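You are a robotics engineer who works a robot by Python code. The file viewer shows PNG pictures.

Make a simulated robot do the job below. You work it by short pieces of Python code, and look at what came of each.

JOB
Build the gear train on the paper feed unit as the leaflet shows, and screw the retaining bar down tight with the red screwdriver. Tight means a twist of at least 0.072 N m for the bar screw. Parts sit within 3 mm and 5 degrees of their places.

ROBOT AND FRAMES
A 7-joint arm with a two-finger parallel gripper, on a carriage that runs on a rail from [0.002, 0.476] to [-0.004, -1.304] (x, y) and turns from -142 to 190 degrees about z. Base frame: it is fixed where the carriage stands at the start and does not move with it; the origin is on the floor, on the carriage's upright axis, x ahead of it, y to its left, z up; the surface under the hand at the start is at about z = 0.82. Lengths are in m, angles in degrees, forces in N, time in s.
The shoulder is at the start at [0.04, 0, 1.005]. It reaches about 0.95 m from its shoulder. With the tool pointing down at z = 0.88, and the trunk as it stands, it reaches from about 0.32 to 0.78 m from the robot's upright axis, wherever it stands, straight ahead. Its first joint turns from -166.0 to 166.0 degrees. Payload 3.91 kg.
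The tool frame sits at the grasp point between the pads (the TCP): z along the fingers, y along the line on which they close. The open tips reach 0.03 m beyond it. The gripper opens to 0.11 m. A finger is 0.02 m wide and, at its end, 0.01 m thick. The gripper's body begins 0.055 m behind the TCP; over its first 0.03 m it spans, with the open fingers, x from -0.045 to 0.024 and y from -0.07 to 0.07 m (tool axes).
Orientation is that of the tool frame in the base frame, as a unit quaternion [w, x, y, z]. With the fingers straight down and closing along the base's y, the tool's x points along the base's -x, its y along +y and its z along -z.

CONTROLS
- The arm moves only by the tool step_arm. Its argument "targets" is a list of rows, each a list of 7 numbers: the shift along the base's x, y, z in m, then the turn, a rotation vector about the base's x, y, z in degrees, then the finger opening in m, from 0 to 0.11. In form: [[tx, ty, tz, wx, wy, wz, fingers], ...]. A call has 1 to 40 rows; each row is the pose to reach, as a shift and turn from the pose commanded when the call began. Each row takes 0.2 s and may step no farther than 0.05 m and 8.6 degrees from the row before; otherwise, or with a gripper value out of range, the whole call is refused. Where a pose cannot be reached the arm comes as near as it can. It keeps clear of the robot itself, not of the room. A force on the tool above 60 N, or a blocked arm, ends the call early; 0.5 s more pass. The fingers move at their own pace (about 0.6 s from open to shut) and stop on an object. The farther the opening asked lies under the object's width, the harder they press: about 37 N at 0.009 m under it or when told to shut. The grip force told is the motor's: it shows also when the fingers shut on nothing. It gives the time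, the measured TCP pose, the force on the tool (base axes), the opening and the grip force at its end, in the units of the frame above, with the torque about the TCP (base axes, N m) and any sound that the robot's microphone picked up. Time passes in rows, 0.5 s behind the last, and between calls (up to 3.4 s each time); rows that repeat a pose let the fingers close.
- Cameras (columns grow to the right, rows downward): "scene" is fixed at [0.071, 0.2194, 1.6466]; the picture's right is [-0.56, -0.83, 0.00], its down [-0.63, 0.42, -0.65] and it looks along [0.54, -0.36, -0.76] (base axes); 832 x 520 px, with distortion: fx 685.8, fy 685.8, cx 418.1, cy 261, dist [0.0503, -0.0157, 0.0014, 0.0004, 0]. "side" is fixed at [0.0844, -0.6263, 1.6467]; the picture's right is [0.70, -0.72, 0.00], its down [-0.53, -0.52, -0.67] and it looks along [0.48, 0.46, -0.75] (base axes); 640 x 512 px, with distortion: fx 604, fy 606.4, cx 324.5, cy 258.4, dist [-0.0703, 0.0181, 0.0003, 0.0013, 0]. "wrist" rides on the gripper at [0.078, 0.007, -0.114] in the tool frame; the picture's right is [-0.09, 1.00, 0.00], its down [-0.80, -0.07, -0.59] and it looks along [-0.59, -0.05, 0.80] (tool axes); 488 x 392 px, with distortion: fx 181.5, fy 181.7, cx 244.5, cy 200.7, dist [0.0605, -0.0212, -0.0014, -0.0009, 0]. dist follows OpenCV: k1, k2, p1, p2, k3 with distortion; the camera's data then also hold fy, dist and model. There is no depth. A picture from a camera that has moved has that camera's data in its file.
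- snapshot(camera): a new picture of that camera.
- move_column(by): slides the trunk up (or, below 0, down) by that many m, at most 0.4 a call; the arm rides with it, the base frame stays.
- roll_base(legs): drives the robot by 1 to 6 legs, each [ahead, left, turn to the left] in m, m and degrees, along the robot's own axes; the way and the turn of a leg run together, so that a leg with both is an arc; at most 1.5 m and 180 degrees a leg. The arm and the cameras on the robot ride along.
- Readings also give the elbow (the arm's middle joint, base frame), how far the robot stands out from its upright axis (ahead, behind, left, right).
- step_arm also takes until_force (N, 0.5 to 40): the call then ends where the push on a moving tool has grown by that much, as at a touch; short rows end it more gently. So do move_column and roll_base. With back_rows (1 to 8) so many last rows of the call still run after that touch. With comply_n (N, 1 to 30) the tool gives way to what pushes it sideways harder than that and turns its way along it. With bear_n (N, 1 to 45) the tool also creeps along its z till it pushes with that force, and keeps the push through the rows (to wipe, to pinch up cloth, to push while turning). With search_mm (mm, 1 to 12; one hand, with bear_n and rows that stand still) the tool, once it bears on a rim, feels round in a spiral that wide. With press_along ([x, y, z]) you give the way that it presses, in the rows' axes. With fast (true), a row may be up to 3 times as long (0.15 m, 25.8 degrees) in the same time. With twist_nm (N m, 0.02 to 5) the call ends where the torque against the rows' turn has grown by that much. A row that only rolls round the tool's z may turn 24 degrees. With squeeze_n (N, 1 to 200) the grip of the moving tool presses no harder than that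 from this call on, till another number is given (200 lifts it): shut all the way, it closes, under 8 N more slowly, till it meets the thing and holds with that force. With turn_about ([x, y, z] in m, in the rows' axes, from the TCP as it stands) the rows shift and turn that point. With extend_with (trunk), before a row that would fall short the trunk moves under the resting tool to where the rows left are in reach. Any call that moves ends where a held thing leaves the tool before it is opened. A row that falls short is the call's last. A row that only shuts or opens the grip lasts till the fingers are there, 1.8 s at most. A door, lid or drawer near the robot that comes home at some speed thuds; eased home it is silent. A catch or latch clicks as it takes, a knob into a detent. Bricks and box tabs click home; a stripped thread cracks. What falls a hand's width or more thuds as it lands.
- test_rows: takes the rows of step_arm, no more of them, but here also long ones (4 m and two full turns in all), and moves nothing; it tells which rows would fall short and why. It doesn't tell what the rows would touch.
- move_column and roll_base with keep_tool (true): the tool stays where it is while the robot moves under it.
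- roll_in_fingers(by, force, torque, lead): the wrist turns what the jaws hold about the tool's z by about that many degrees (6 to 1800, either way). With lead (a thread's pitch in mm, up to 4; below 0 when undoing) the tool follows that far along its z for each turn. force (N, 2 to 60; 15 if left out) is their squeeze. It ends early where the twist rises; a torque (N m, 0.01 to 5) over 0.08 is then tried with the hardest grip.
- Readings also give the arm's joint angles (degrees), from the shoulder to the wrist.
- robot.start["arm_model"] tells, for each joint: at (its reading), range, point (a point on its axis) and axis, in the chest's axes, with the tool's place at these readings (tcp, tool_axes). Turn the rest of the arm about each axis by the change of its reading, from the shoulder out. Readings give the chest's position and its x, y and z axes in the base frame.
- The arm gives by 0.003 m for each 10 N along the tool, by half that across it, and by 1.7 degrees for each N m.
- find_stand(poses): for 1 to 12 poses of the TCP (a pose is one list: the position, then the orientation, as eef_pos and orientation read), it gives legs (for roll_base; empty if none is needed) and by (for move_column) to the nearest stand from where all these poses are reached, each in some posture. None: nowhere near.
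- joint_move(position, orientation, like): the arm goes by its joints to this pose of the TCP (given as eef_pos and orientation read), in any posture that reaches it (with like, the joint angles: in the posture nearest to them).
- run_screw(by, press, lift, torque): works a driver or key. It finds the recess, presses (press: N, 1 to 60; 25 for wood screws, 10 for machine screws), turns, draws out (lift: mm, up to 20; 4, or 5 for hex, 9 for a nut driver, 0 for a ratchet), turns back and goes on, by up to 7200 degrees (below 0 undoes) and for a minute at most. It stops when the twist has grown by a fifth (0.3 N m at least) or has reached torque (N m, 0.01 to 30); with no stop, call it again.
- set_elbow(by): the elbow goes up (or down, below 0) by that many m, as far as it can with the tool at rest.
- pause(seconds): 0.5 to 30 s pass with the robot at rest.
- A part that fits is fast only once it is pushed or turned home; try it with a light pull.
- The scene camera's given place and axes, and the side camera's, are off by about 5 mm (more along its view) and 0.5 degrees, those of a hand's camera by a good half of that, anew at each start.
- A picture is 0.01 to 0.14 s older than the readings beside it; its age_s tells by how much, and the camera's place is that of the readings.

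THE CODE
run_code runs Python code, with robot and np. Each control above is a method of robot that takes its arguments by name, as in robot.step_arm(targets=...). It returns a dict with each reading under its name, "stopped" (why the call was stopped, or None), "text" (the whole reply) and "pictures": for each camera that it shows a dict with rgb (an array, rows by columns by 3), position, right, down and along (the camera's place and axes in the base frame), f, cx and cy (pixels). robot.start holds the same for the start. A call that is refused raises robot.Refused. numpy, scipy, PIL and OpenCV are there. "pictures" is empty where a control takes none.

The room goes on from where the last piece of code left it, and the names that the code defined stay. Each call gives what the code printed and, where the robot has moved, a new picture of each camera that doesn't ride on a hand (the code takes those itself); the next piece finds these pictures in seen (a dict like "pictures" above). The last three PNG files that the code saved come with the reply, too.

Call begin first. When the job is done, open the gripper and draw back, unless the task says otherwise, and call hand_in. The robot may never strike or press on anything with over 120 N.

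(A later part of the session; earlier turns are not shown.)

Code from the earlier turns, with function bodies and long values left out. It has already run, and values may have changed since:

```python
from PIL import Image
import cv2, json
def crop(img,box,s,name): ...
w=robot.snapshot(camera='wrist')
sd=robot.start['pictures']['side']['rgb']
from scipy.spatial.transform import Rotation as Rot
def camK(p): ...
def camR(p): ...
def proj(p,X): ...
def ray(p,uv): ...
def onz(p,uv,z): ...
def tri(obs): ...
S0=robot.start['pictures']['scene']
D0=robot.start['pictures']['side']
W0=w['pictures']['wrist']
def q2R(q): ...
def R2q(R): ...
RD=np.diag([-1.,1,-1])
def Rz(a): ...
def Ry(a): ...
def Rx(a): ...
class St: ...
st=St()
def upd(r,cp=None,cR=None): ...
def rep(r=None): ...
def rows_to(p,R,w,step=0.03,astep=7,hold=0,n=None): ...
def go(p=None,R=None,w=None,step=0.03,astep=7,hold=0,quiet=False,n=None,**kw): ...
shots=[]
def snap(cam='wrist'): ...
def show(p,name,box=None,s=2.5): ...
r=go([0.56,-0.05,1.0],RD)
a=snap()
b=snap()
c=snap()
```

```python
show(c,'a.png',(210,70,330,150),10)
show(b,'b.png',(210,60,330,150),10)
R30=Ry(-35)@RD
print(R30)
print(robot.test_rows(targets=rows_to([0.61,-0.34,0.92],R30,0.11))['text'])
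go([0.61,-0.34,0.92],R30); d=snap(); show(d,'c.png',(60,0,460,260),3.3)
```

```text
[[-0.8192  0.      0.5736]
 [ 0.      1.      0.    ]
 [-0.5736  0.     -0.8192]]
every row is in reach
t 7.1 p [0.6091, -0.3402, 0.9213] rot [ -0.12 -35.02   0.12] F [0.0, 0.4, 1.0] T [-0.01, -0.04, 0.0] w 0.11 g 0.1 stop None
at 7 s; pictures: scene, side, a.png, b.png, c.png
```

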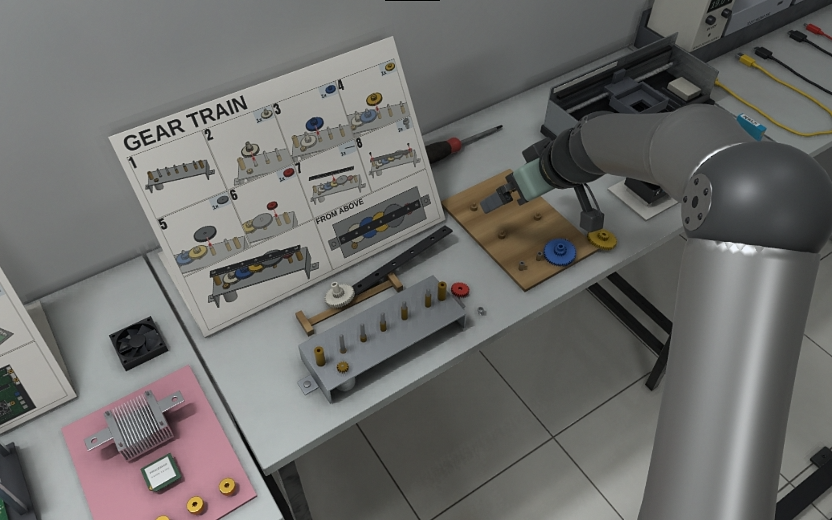

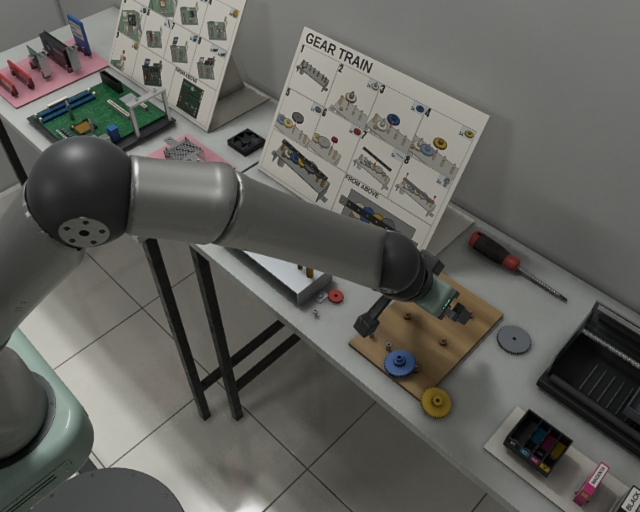

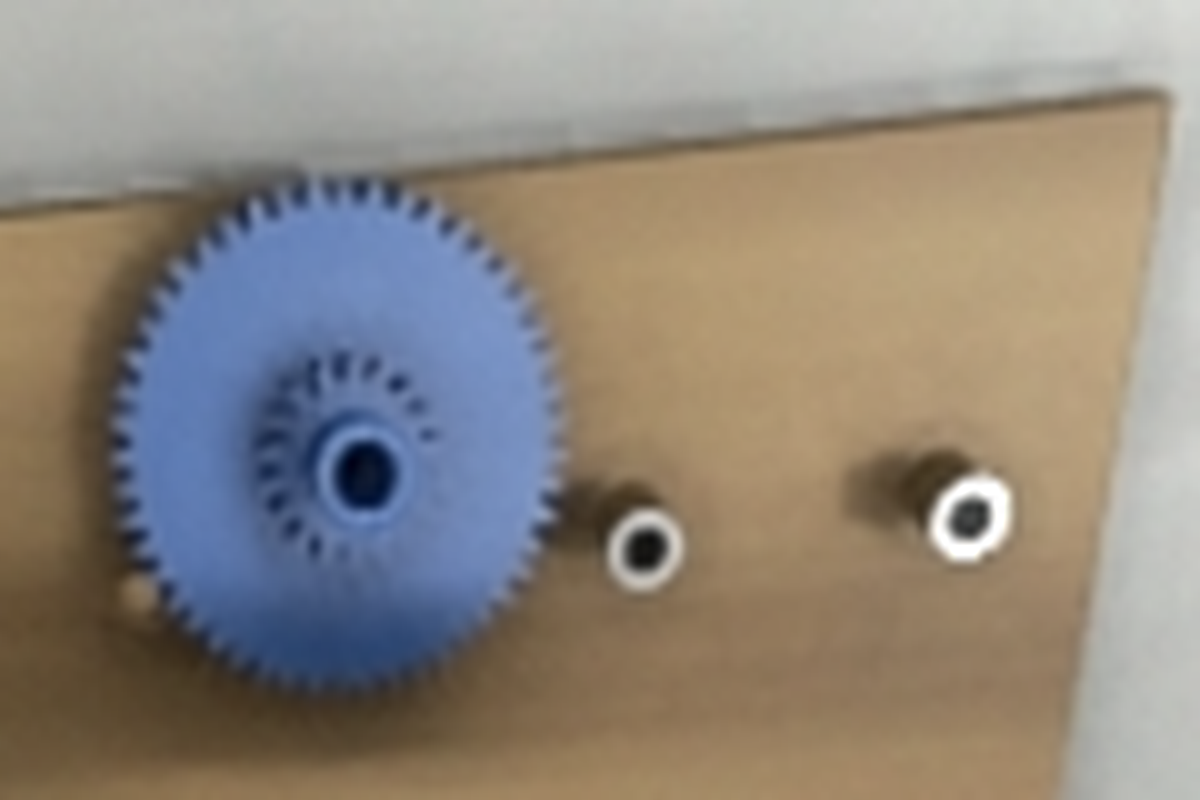

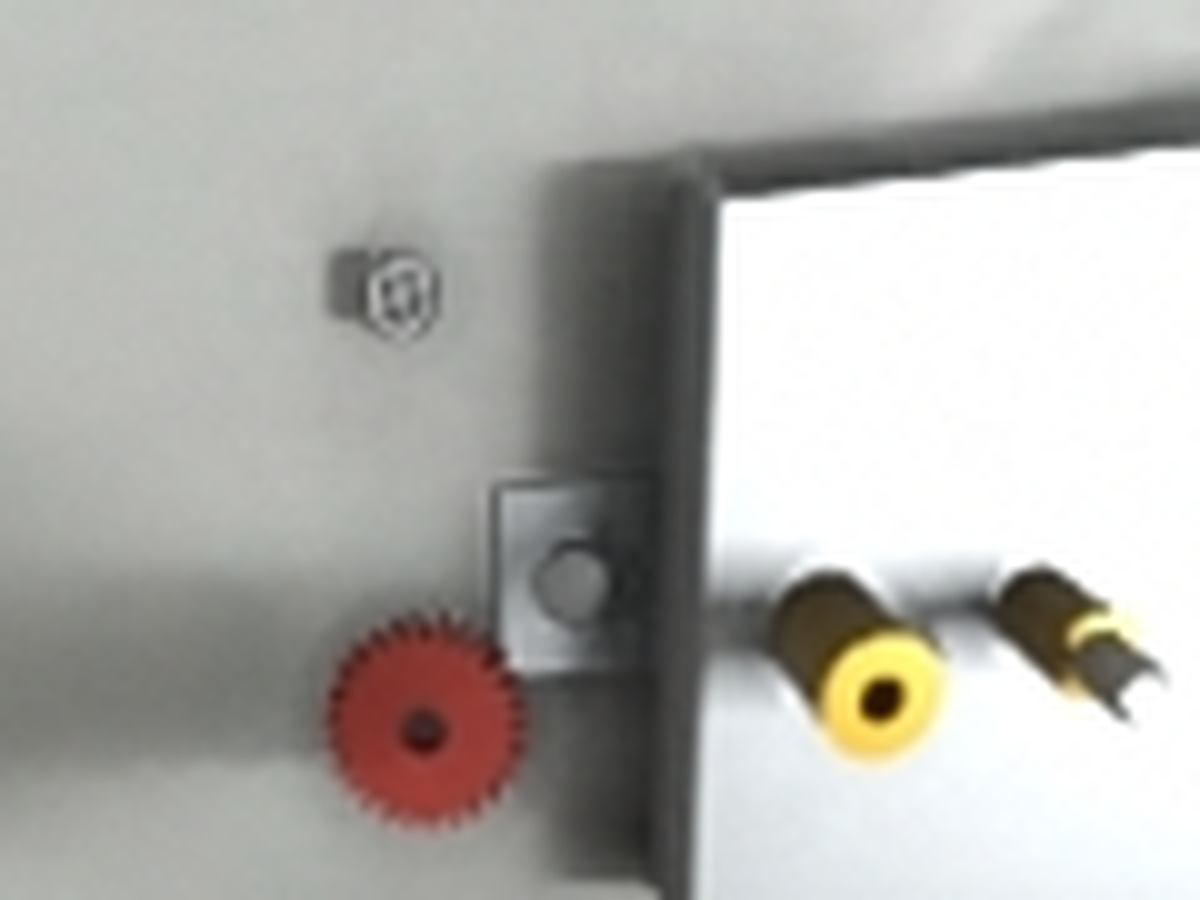

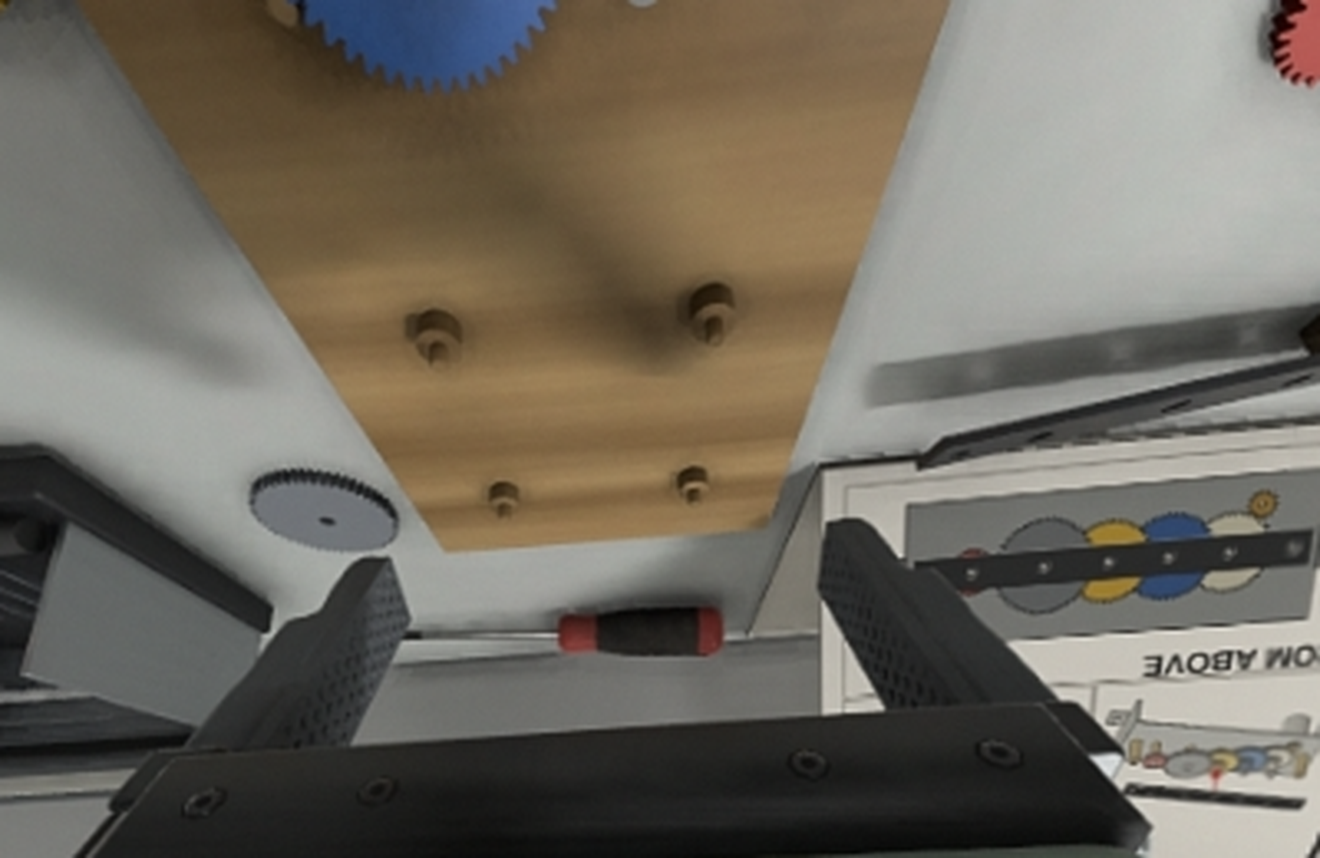

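```python
go([0.56,-0.33,0.90],Ry(-40)@RD); d=snap(); show(d,'a.png',(100,20,400,220),4.4)
go([0.53,-0.25,0.91],Ry(-40)@RD); e=snap(); show(e,'b.png',(140,20,440,220),4.4)
```

```text
t 7.9 p [0.5601, -0.3282, 0.899] rot [ -0.12 -39.99   0.12] F [1.3, -0.2, -0.3] T [-0.01, -0.01, 0.02] w 0.11 g 0.1 stop None 
t 8.9 p [0.5305, -0.2501, 0.9095] rot [ -0.23 -39.88  -0.23] F [-0.2, 0.2, -0.2] T [0.0, 0.0, 0.01] w 0.11 g 0.1 stop None
at 9 s; pictures: scene, side, a.png, b.png
```

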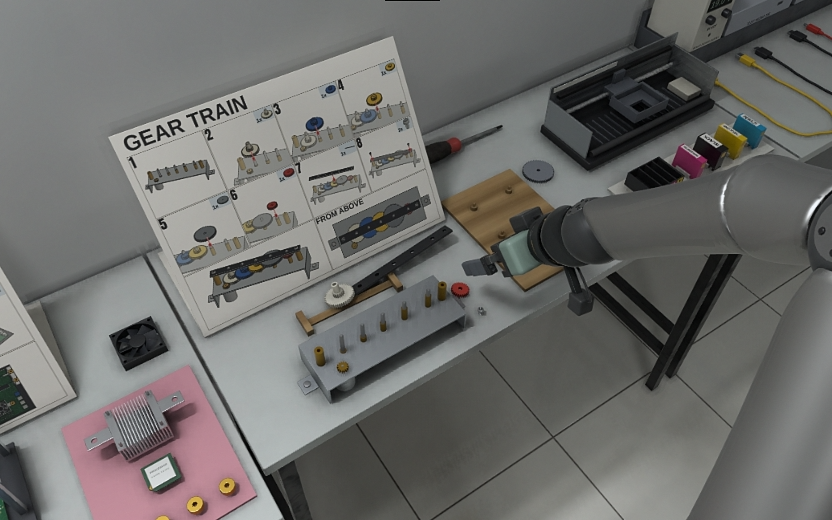

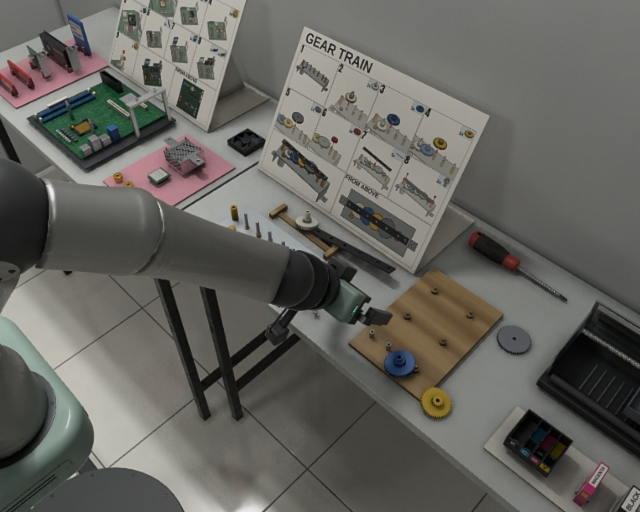

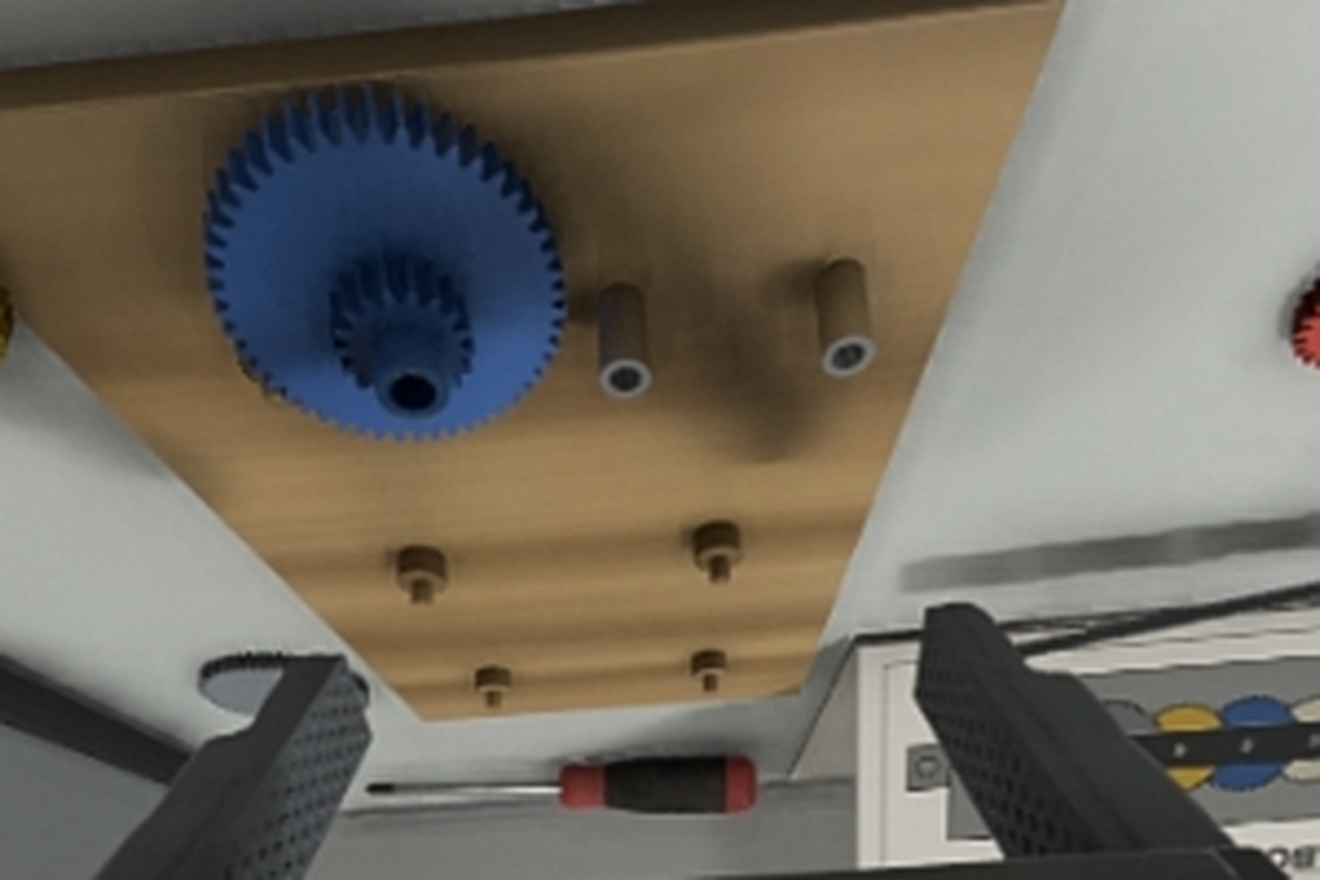

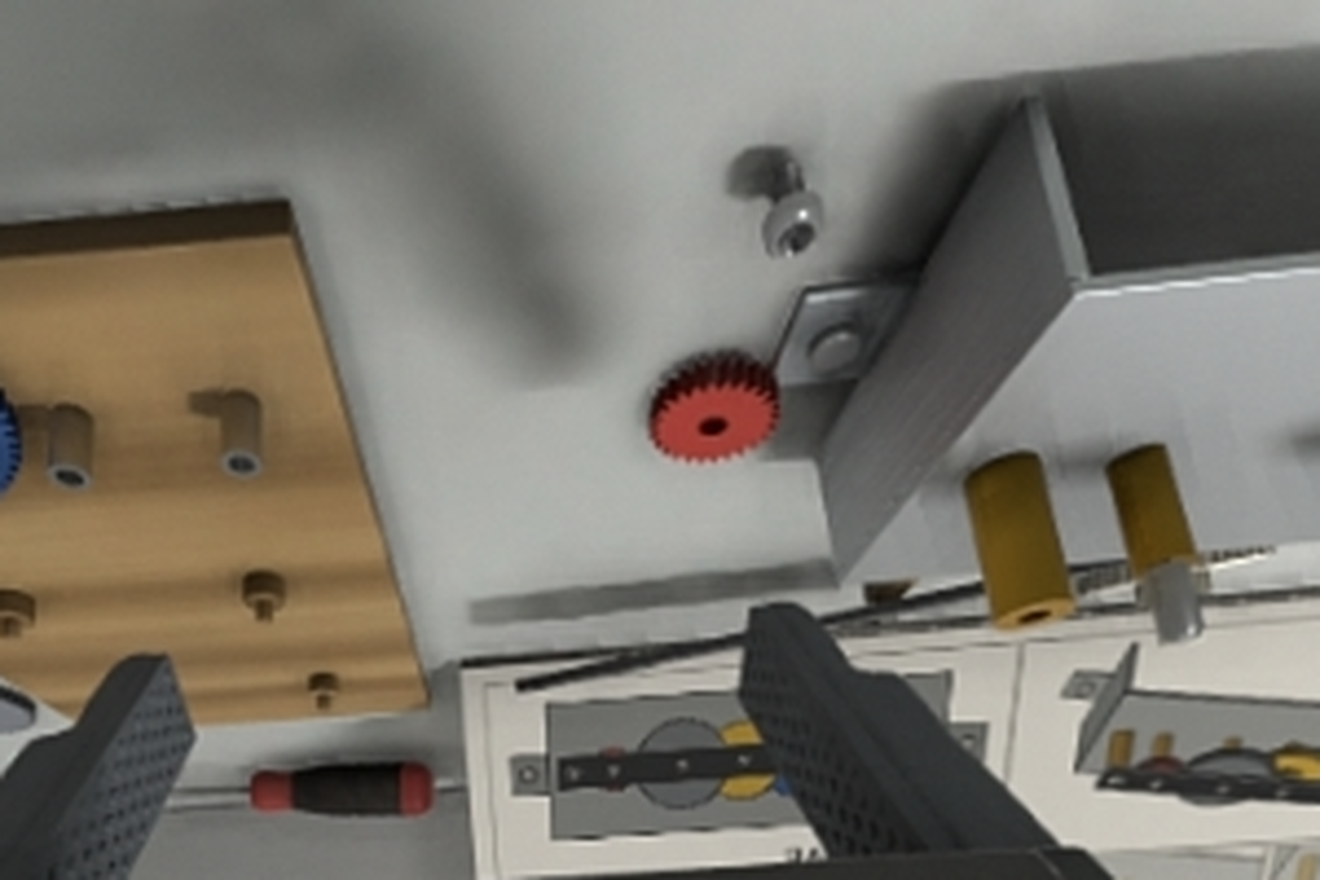

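```python
go([0.54,-0.22,0.97],Ry(-20)@RD,quiet=True)
V={}
def view(name,p,R):
    go(p,R); V[name]=snap(); return V[name]
view('v1',[0.57,-0.12,0.945],RD)
view('v2',[0.57,0.02,0.945],RD)
view('v3',[0.66,-0.05,0.95],RD)
view('v4',[0.58,-0.02,0.95],Rz(90)@RD)
view('v5',[0.56,-0.16,0.95],Rz(90)@RD)
view('v6',[0.55,-0.14,0.95],Rz(175)@RD)
view('v7',[0.55,-0.0,0.95],Rz(175)@RD)
show(V['v3'],'a.png',(60,0,460,260),3.3)
show(V['v6'],'b.png',(0,0,488,260),2.8)
show(V['v7'],'c.png',(0,0,488,260),2.8)
```

```text
t 11.2 p [0.5695, -0.1223, 0.9446] rot [-0.11  0.23 -0.11] F [-0.2, 0.3, 0.4] T [0.0, -0.03, 0.0] w 0.11 g 0.0 stop None 
t 12.7 p [0.5704, 0.0204, 0.9438] rot [-0.11  0.23 -0.11] F [-0.2, -0.1, -0.4] T [0.0, -0.01, 0.0] w 0.11 g 0.1 stop None 
t 13.9 p [0.6596, -0.0518, 0.9475] rot [-0.11  0.23  0.  ] F [-0.1, -0.5, -0.1] T [-0.01, -0.02, 0.01] w 0.11 g 0.0 stop None 
t 16.8 p [0.5785, -0.0211, 0.9504] rot [-0.13 -0.25 90.  ] F [0.5, 0.6, -0.3] T [0.0, 0.01, 0.0] w 0.11 g 0.1 stop None 
t 18.2 p [0.5587, -0.1588, 0.9507] rot [ 0.   -0.25 90.  ] F [0.1, 0.3, 0.4] T [0.0, 0.0, 0.02] w 0.11 g 0.0 stop None 
t 21.3 p [0.5507, -0.1401, 0.951] rot [  0.     0.35 175.07] F [-0.2, 0.9, -0.6] T [0.01, -0.02, 0.0] w 0.11 g 0.0 stop None 
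t 22.7 p [0.5511, 0.0003, 0.951] rot [ -0.18   0.35 174.96] F [-0.5, -0.7, 0.3] T [0.01, -0.03, 0.0] w 0.11 g 0.0 stop None
at 23 s; pictures: scene, side, a.png, b.png, c.png
```

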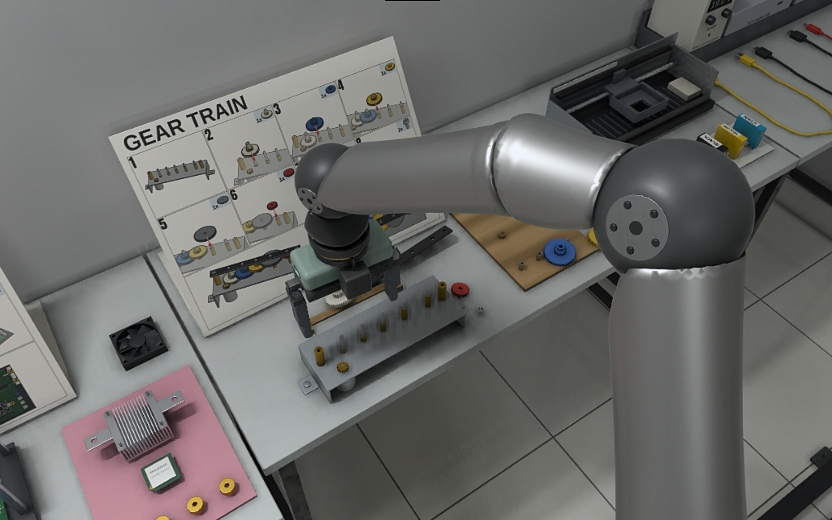

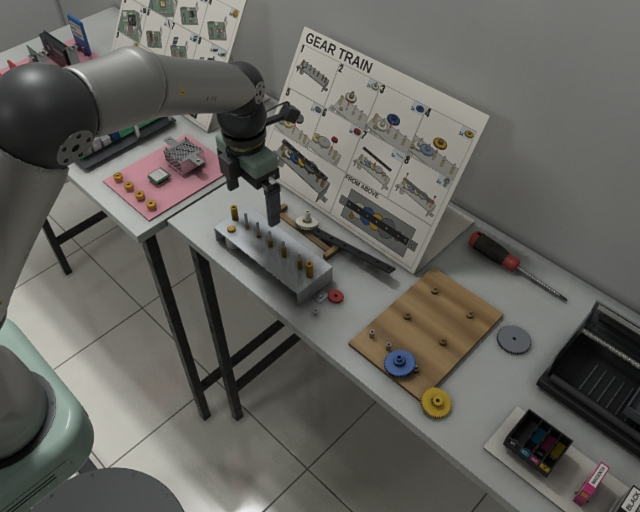

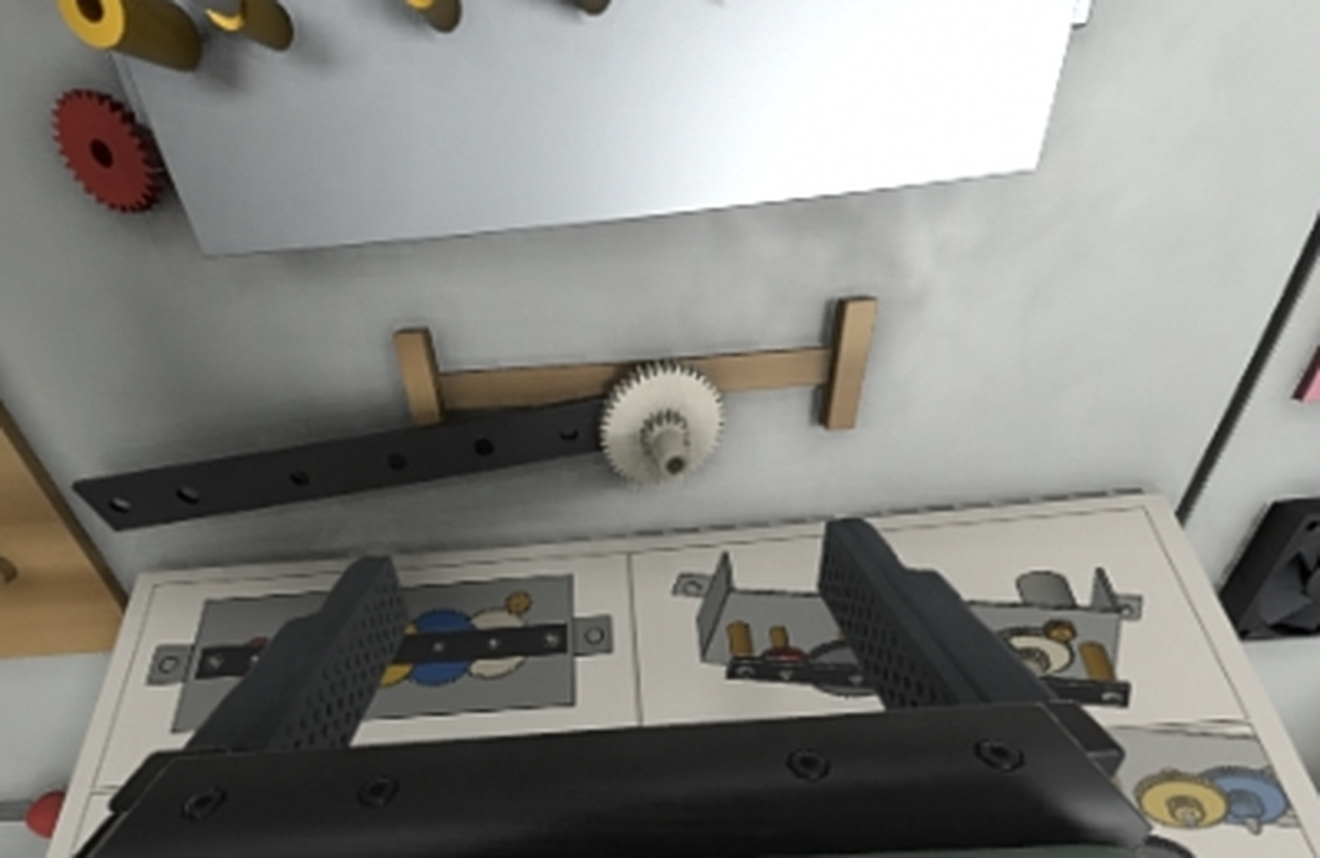

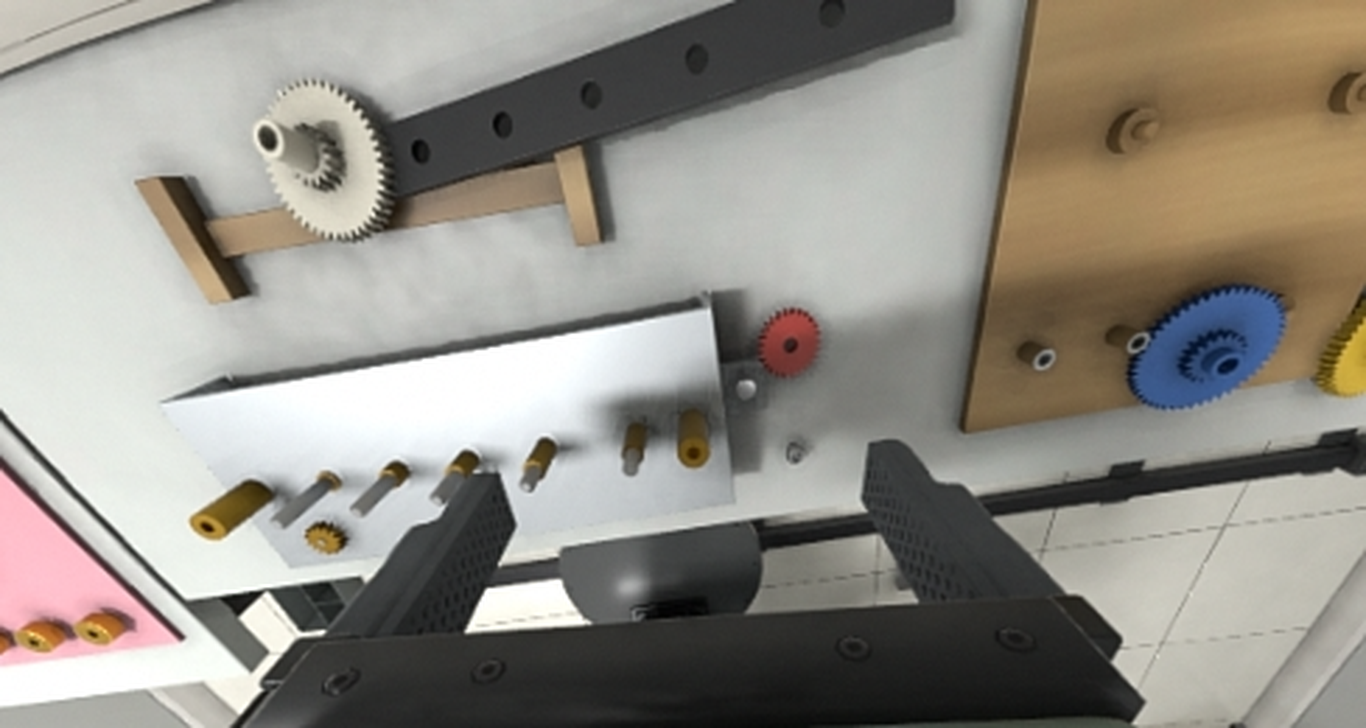

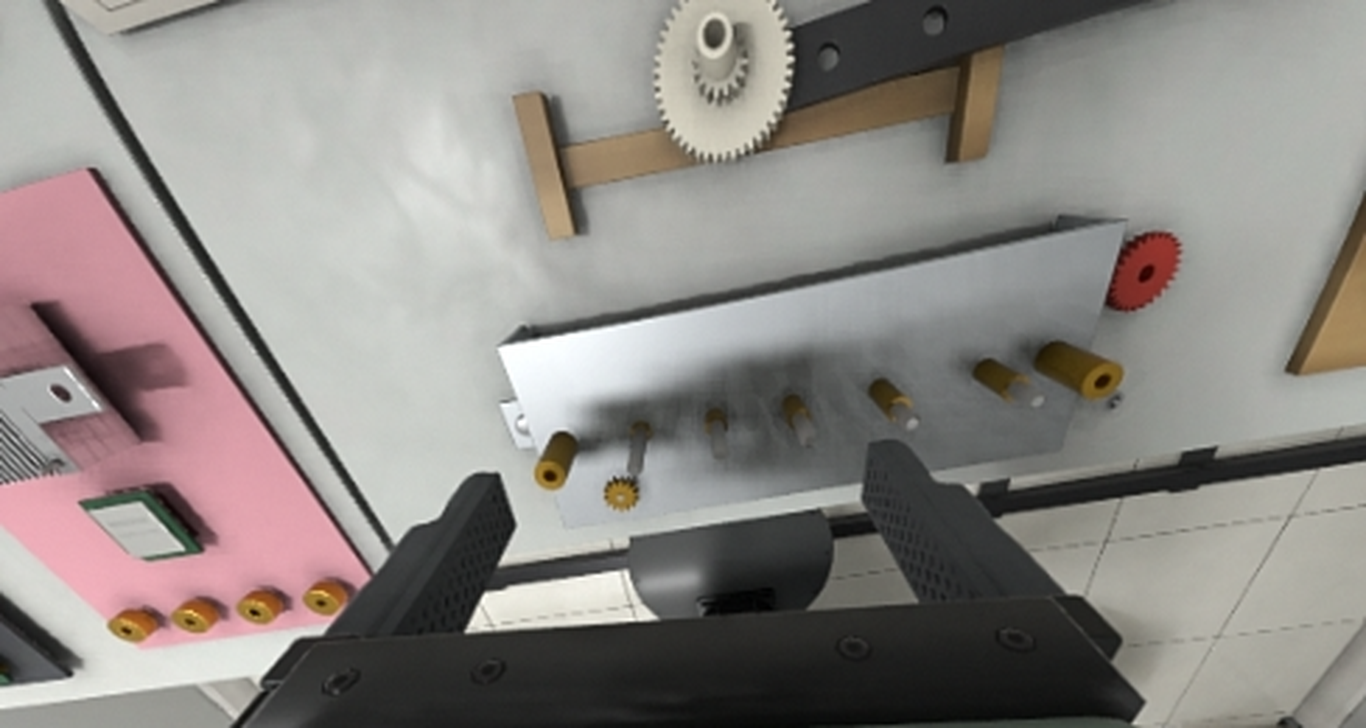

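```python
view('v8',[0.52,-0.36,0.95],Rz(175)@RD)
view('v9',[0.56,-0.33,0.94],Rz(90)@RD)
view('v10',[0.57,-0.42,0.93],RD)
view('v11',[0.70,-0.42,0.94],RD)
view('v12',[0.56,-0.38,0.94],Rz(-90)@RD)
view('v13',[0.56,-0.18,0.95],Rz(-90)@RD)
view('v14',[0.58,-0.02,0.95],Rz(-90)@RD)
view('v15',[0.56,-0.06,0.95],RD)
show(V['v8'],'a.png',(60,0,460,260),3.3)
show(V['v11'],'b.png',(60,0,460,260),3.3)
show(V['v12'],'c.png',(60,0,460,260),3.3)
```

```text
t 25.8 p [0.5221, -0.3624, 0.9503] rot [ -0.18   0.18 174.84] F [-0.4, 0.5, -0.3] T [-0.01, 0.01, 0.03] w 0.11 g 0.1 stop None 
t 28.8 p [0.5598, -0.3305, 0.9401] rot [ 0.    0.13 90.  ] F [0.0, -0.9, 0.1] T [0.01, 0.0, 0.01] w 0.11 g 0.1 stop None 
t 31.7 p [0.5715, -0.421, 0.9305] rot [ 0.23 -0.11 -0.11] F [0.3, 0.3, 0.0] T [0.02, 0.0, -0.03] w 0.11 g 0.1 stop None 
t 32.9 p [0.6391, -0.4183, 0.9362] rot [ 0.23 -0.11  0.  ] F [-0.1, -0.9, -1.1] T [0.01, -0.02, 0.01] w 0.11 g 0.0 stop None 
t 35.9 p [0.4965, -0.3795, 0.9348] rot [  0.13  -0.   -90.  ] F [-0.5, 0.4, 0.5] T [0.03, 0.0, 0.01] w 0.11 g 0.1 stop None 
t 37.8 p [0.5018, -0.1787, 0.9456] rot [ -0.13  -0.25 -90.  ] F [0.1, -0.1, 0.6] T [0.01, 0.03, 0.02] w 0.11 g 0.1 stop None 
t 39.5 p [0.5186, -0.0205, 0.945] rot [ -0.13  -0.25 -90.  ] F [-0.6, 0.0, 0.3] T [0.0, 0.0, -0.01] w 0.11 g 0.0 stop None 
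t 42.6 p [0.4996, -0.0604, 0.9449] rot [ 0.   -0.23 -0.11] F [-0.2, -0.8, -0.5] T [0.04, 0.04, -0.01] w 0.11 g 0.1 stop None
at 43 s; pictures: scene, side, a.png, b.png, c.png
```

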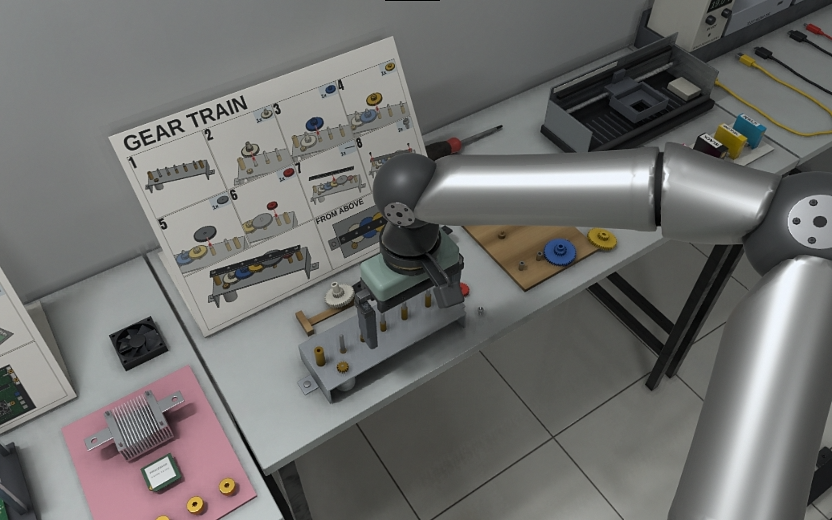

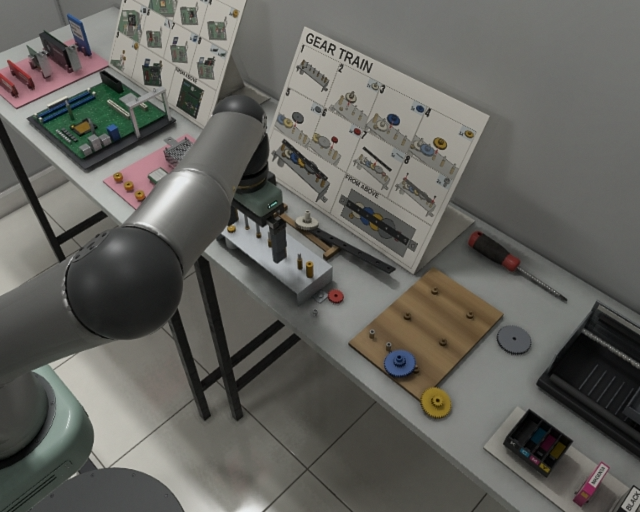

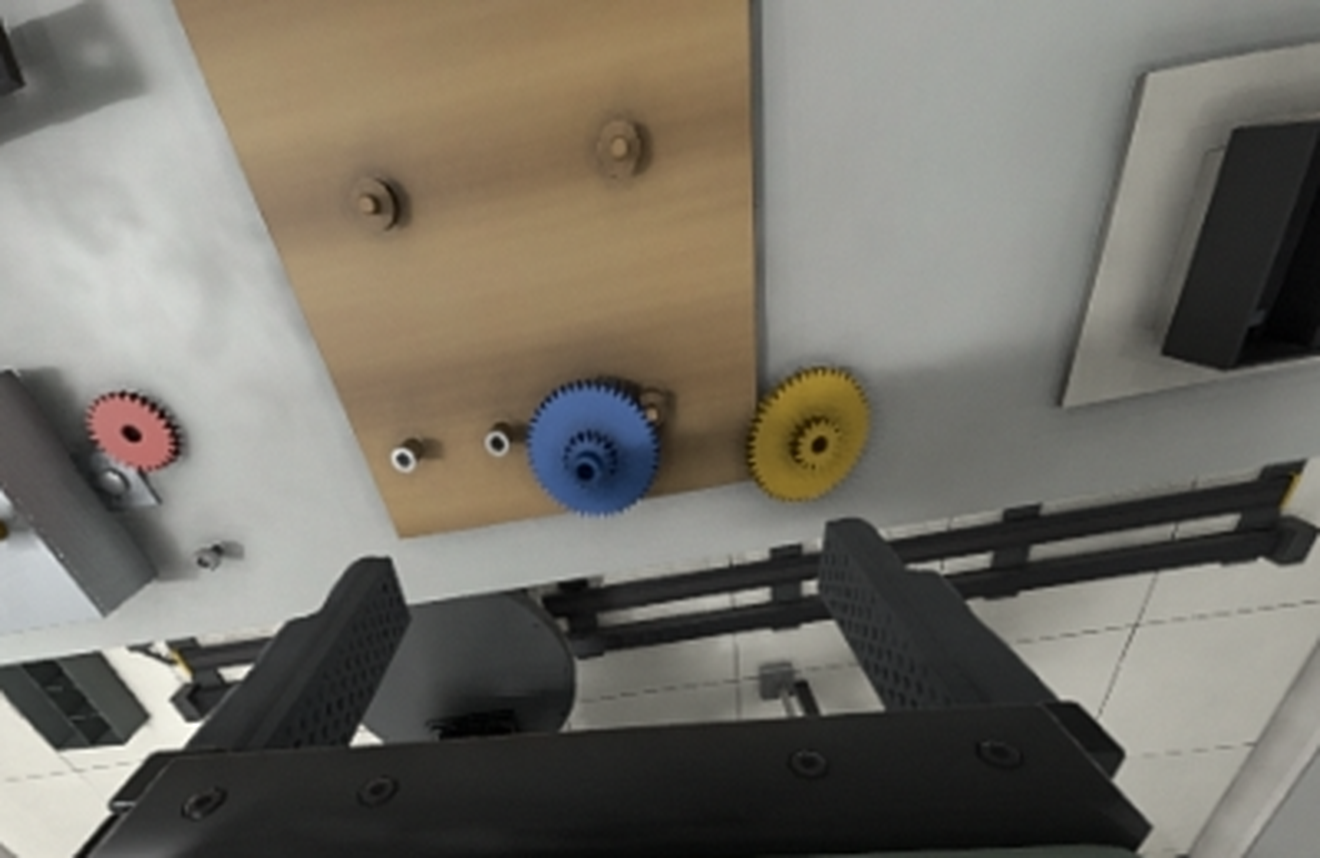

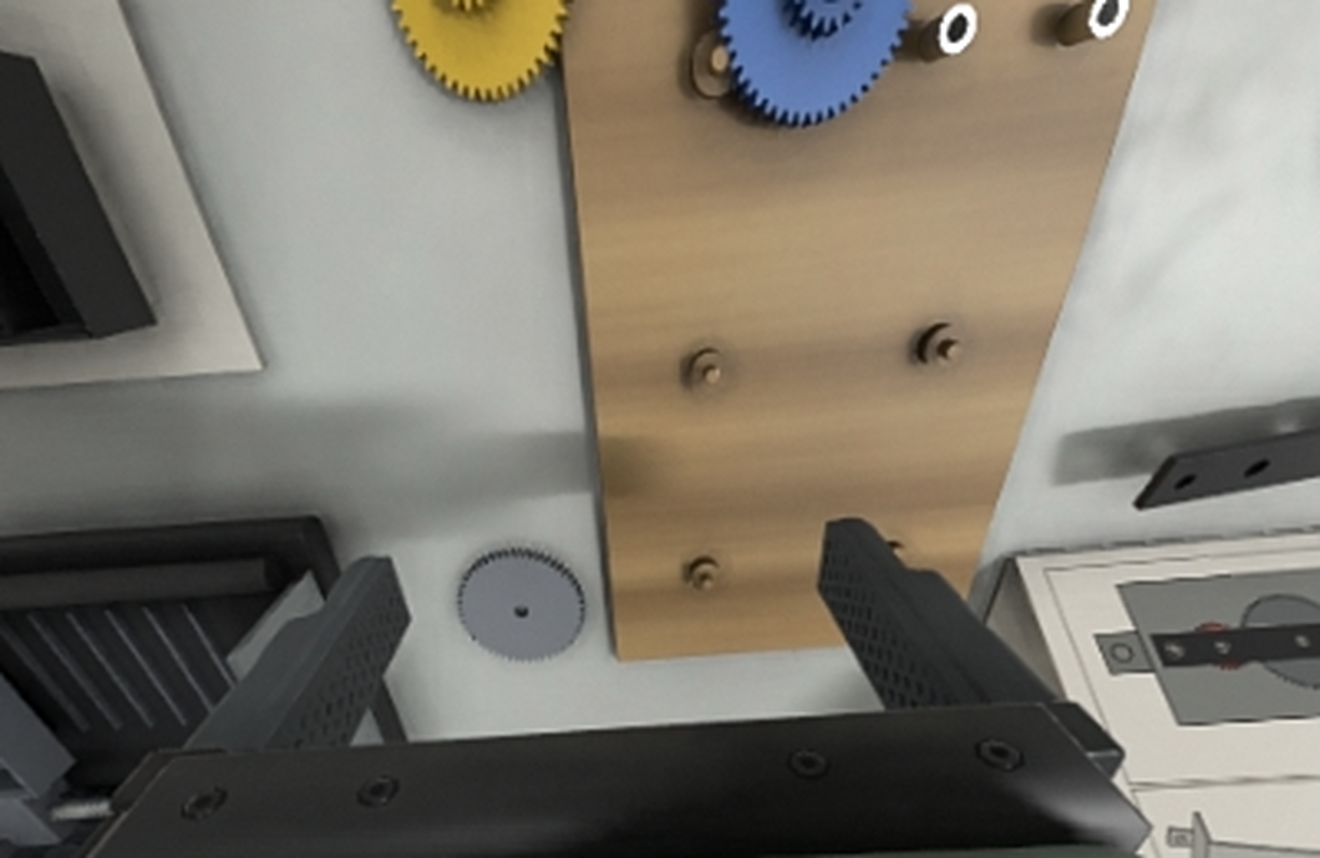

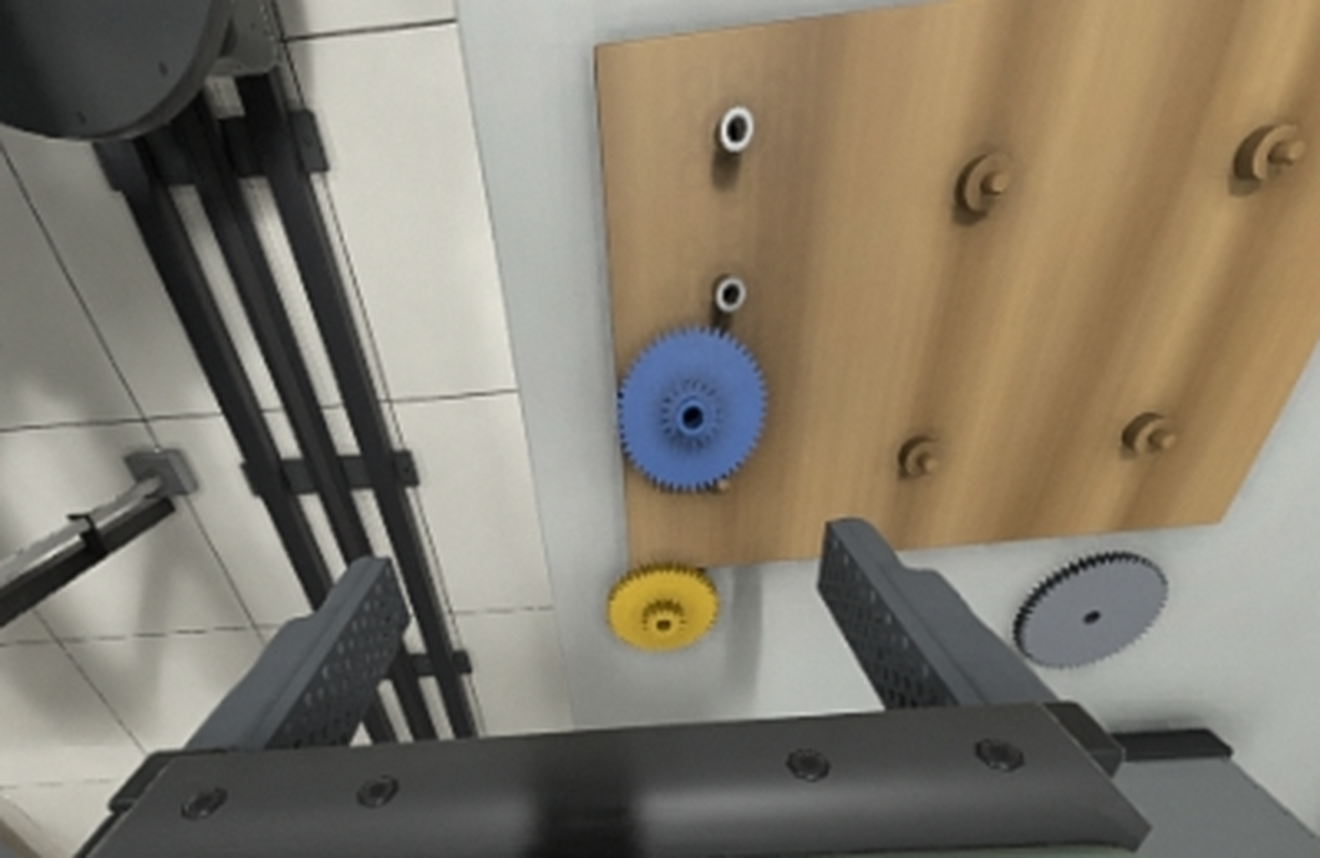

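```python
def upd(r,cp=None,cR=None):
    st.last=r; st.p=np.array(r['eef_pos']); st.R=q2R(r['orientation'])
    bad = cp is not None and (np.linalg.norm(st.p-cp)>0.006 or Rot.from_matrix(st.R@cR.T).magnitude()>0.04)
    if bad and not r['stopped']: print('!! OFF TARGET', np.round(st.p-cp,4), '\n', r['text'][:400])
    if cp is None or r['stopped'] or bad: st.cp=st.p.copy(); st.cR=st.R.copy()
    else: st.cp=np.array(cp,float); st.cR=cR.copy()
    st.bad=bad
upd(st.last)
# nominal camera in tool frame
cs=[(p['tR'].T@(p['position']-p['tp']), Rot.from_matrix(p['tR'].T@camR(p).T).as_rotvec(degrees=True)) for p in shots]
print(np.mean([c_[0] for c_ in cs],0),np.std([c_[0] for c_ in cs],0),np.mean([c_[1] for c_ in cs],0),np.std([c_[1] for c_ in cs],0))
F={'postR':[0.5447,-0.1446,0.886],'postL':[0.5456,0.0522,0.886],'red':[0.5611,-0.1907,0.826],'blue':[0.5261,-0.3556,0.852],'yellow':[0.5153,-0.4379,0.840],'white':[0.6548,-0.0276,0.856],'h1':[0.542,-0.2897,0.842],'h2':[0.542,-0.3249,0.842]}
def tiles(plist,feats,half=10,s=6,name='a.png',camf=lambda p:p):
    rows=[]
    for n,X in feats.items():
        row=[]
        for p in plist:
            q=camf(p)
            Xc=camR(q)@(np.array(X)-q['position'])
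            uv=proj(q,X)[0]
            t=np.zeros((2*half*s,2*half*s,3),np.uint8)
            if Xc[2]>0 and abs(Xc[0]/Xc[2])<1.4 and 0<uv[0]<p['rgb'].shape[1] and 0<uv[1]<p['rgb'].shape[0]:
                M=np.array([[1/s,0,uv[0]-(half*s-0.5)/s],[0,1/s,uv[1]-(half*s-0.5)/s]])
                t=cv2.warpAffine(p['rgb'],M,(2*half*s,2*half*s),flags=cv2.INTER_CUBIC|cv2.WARP_INVERSE_MAP)
                cv2.drawMarker(t,(half*s,half*s),(0,255,0),cv2.MARKER_CROSS,7,1)
            cv2.putText(t,f"{n[:5]} {p.get('id','')}",(1,10),0,0.35,(255,0,255),1)
            row.append(t)
        rows.append(np.hstack(row))
    Image.fromarray(np.vstack(rows)).save(name)
tiles(shots[:10],F,name='a.png'); tiles(shots[10:],F,name='b.png')
```

```text
[ 0.0783  0.0067 -0.1138] [0.001  0.0011 0.0009] [-27.5804 -30.1427  91.5313] [0.1049 0.1025 0.067 ]
at 43 s; pictures: a.png, b.png
```

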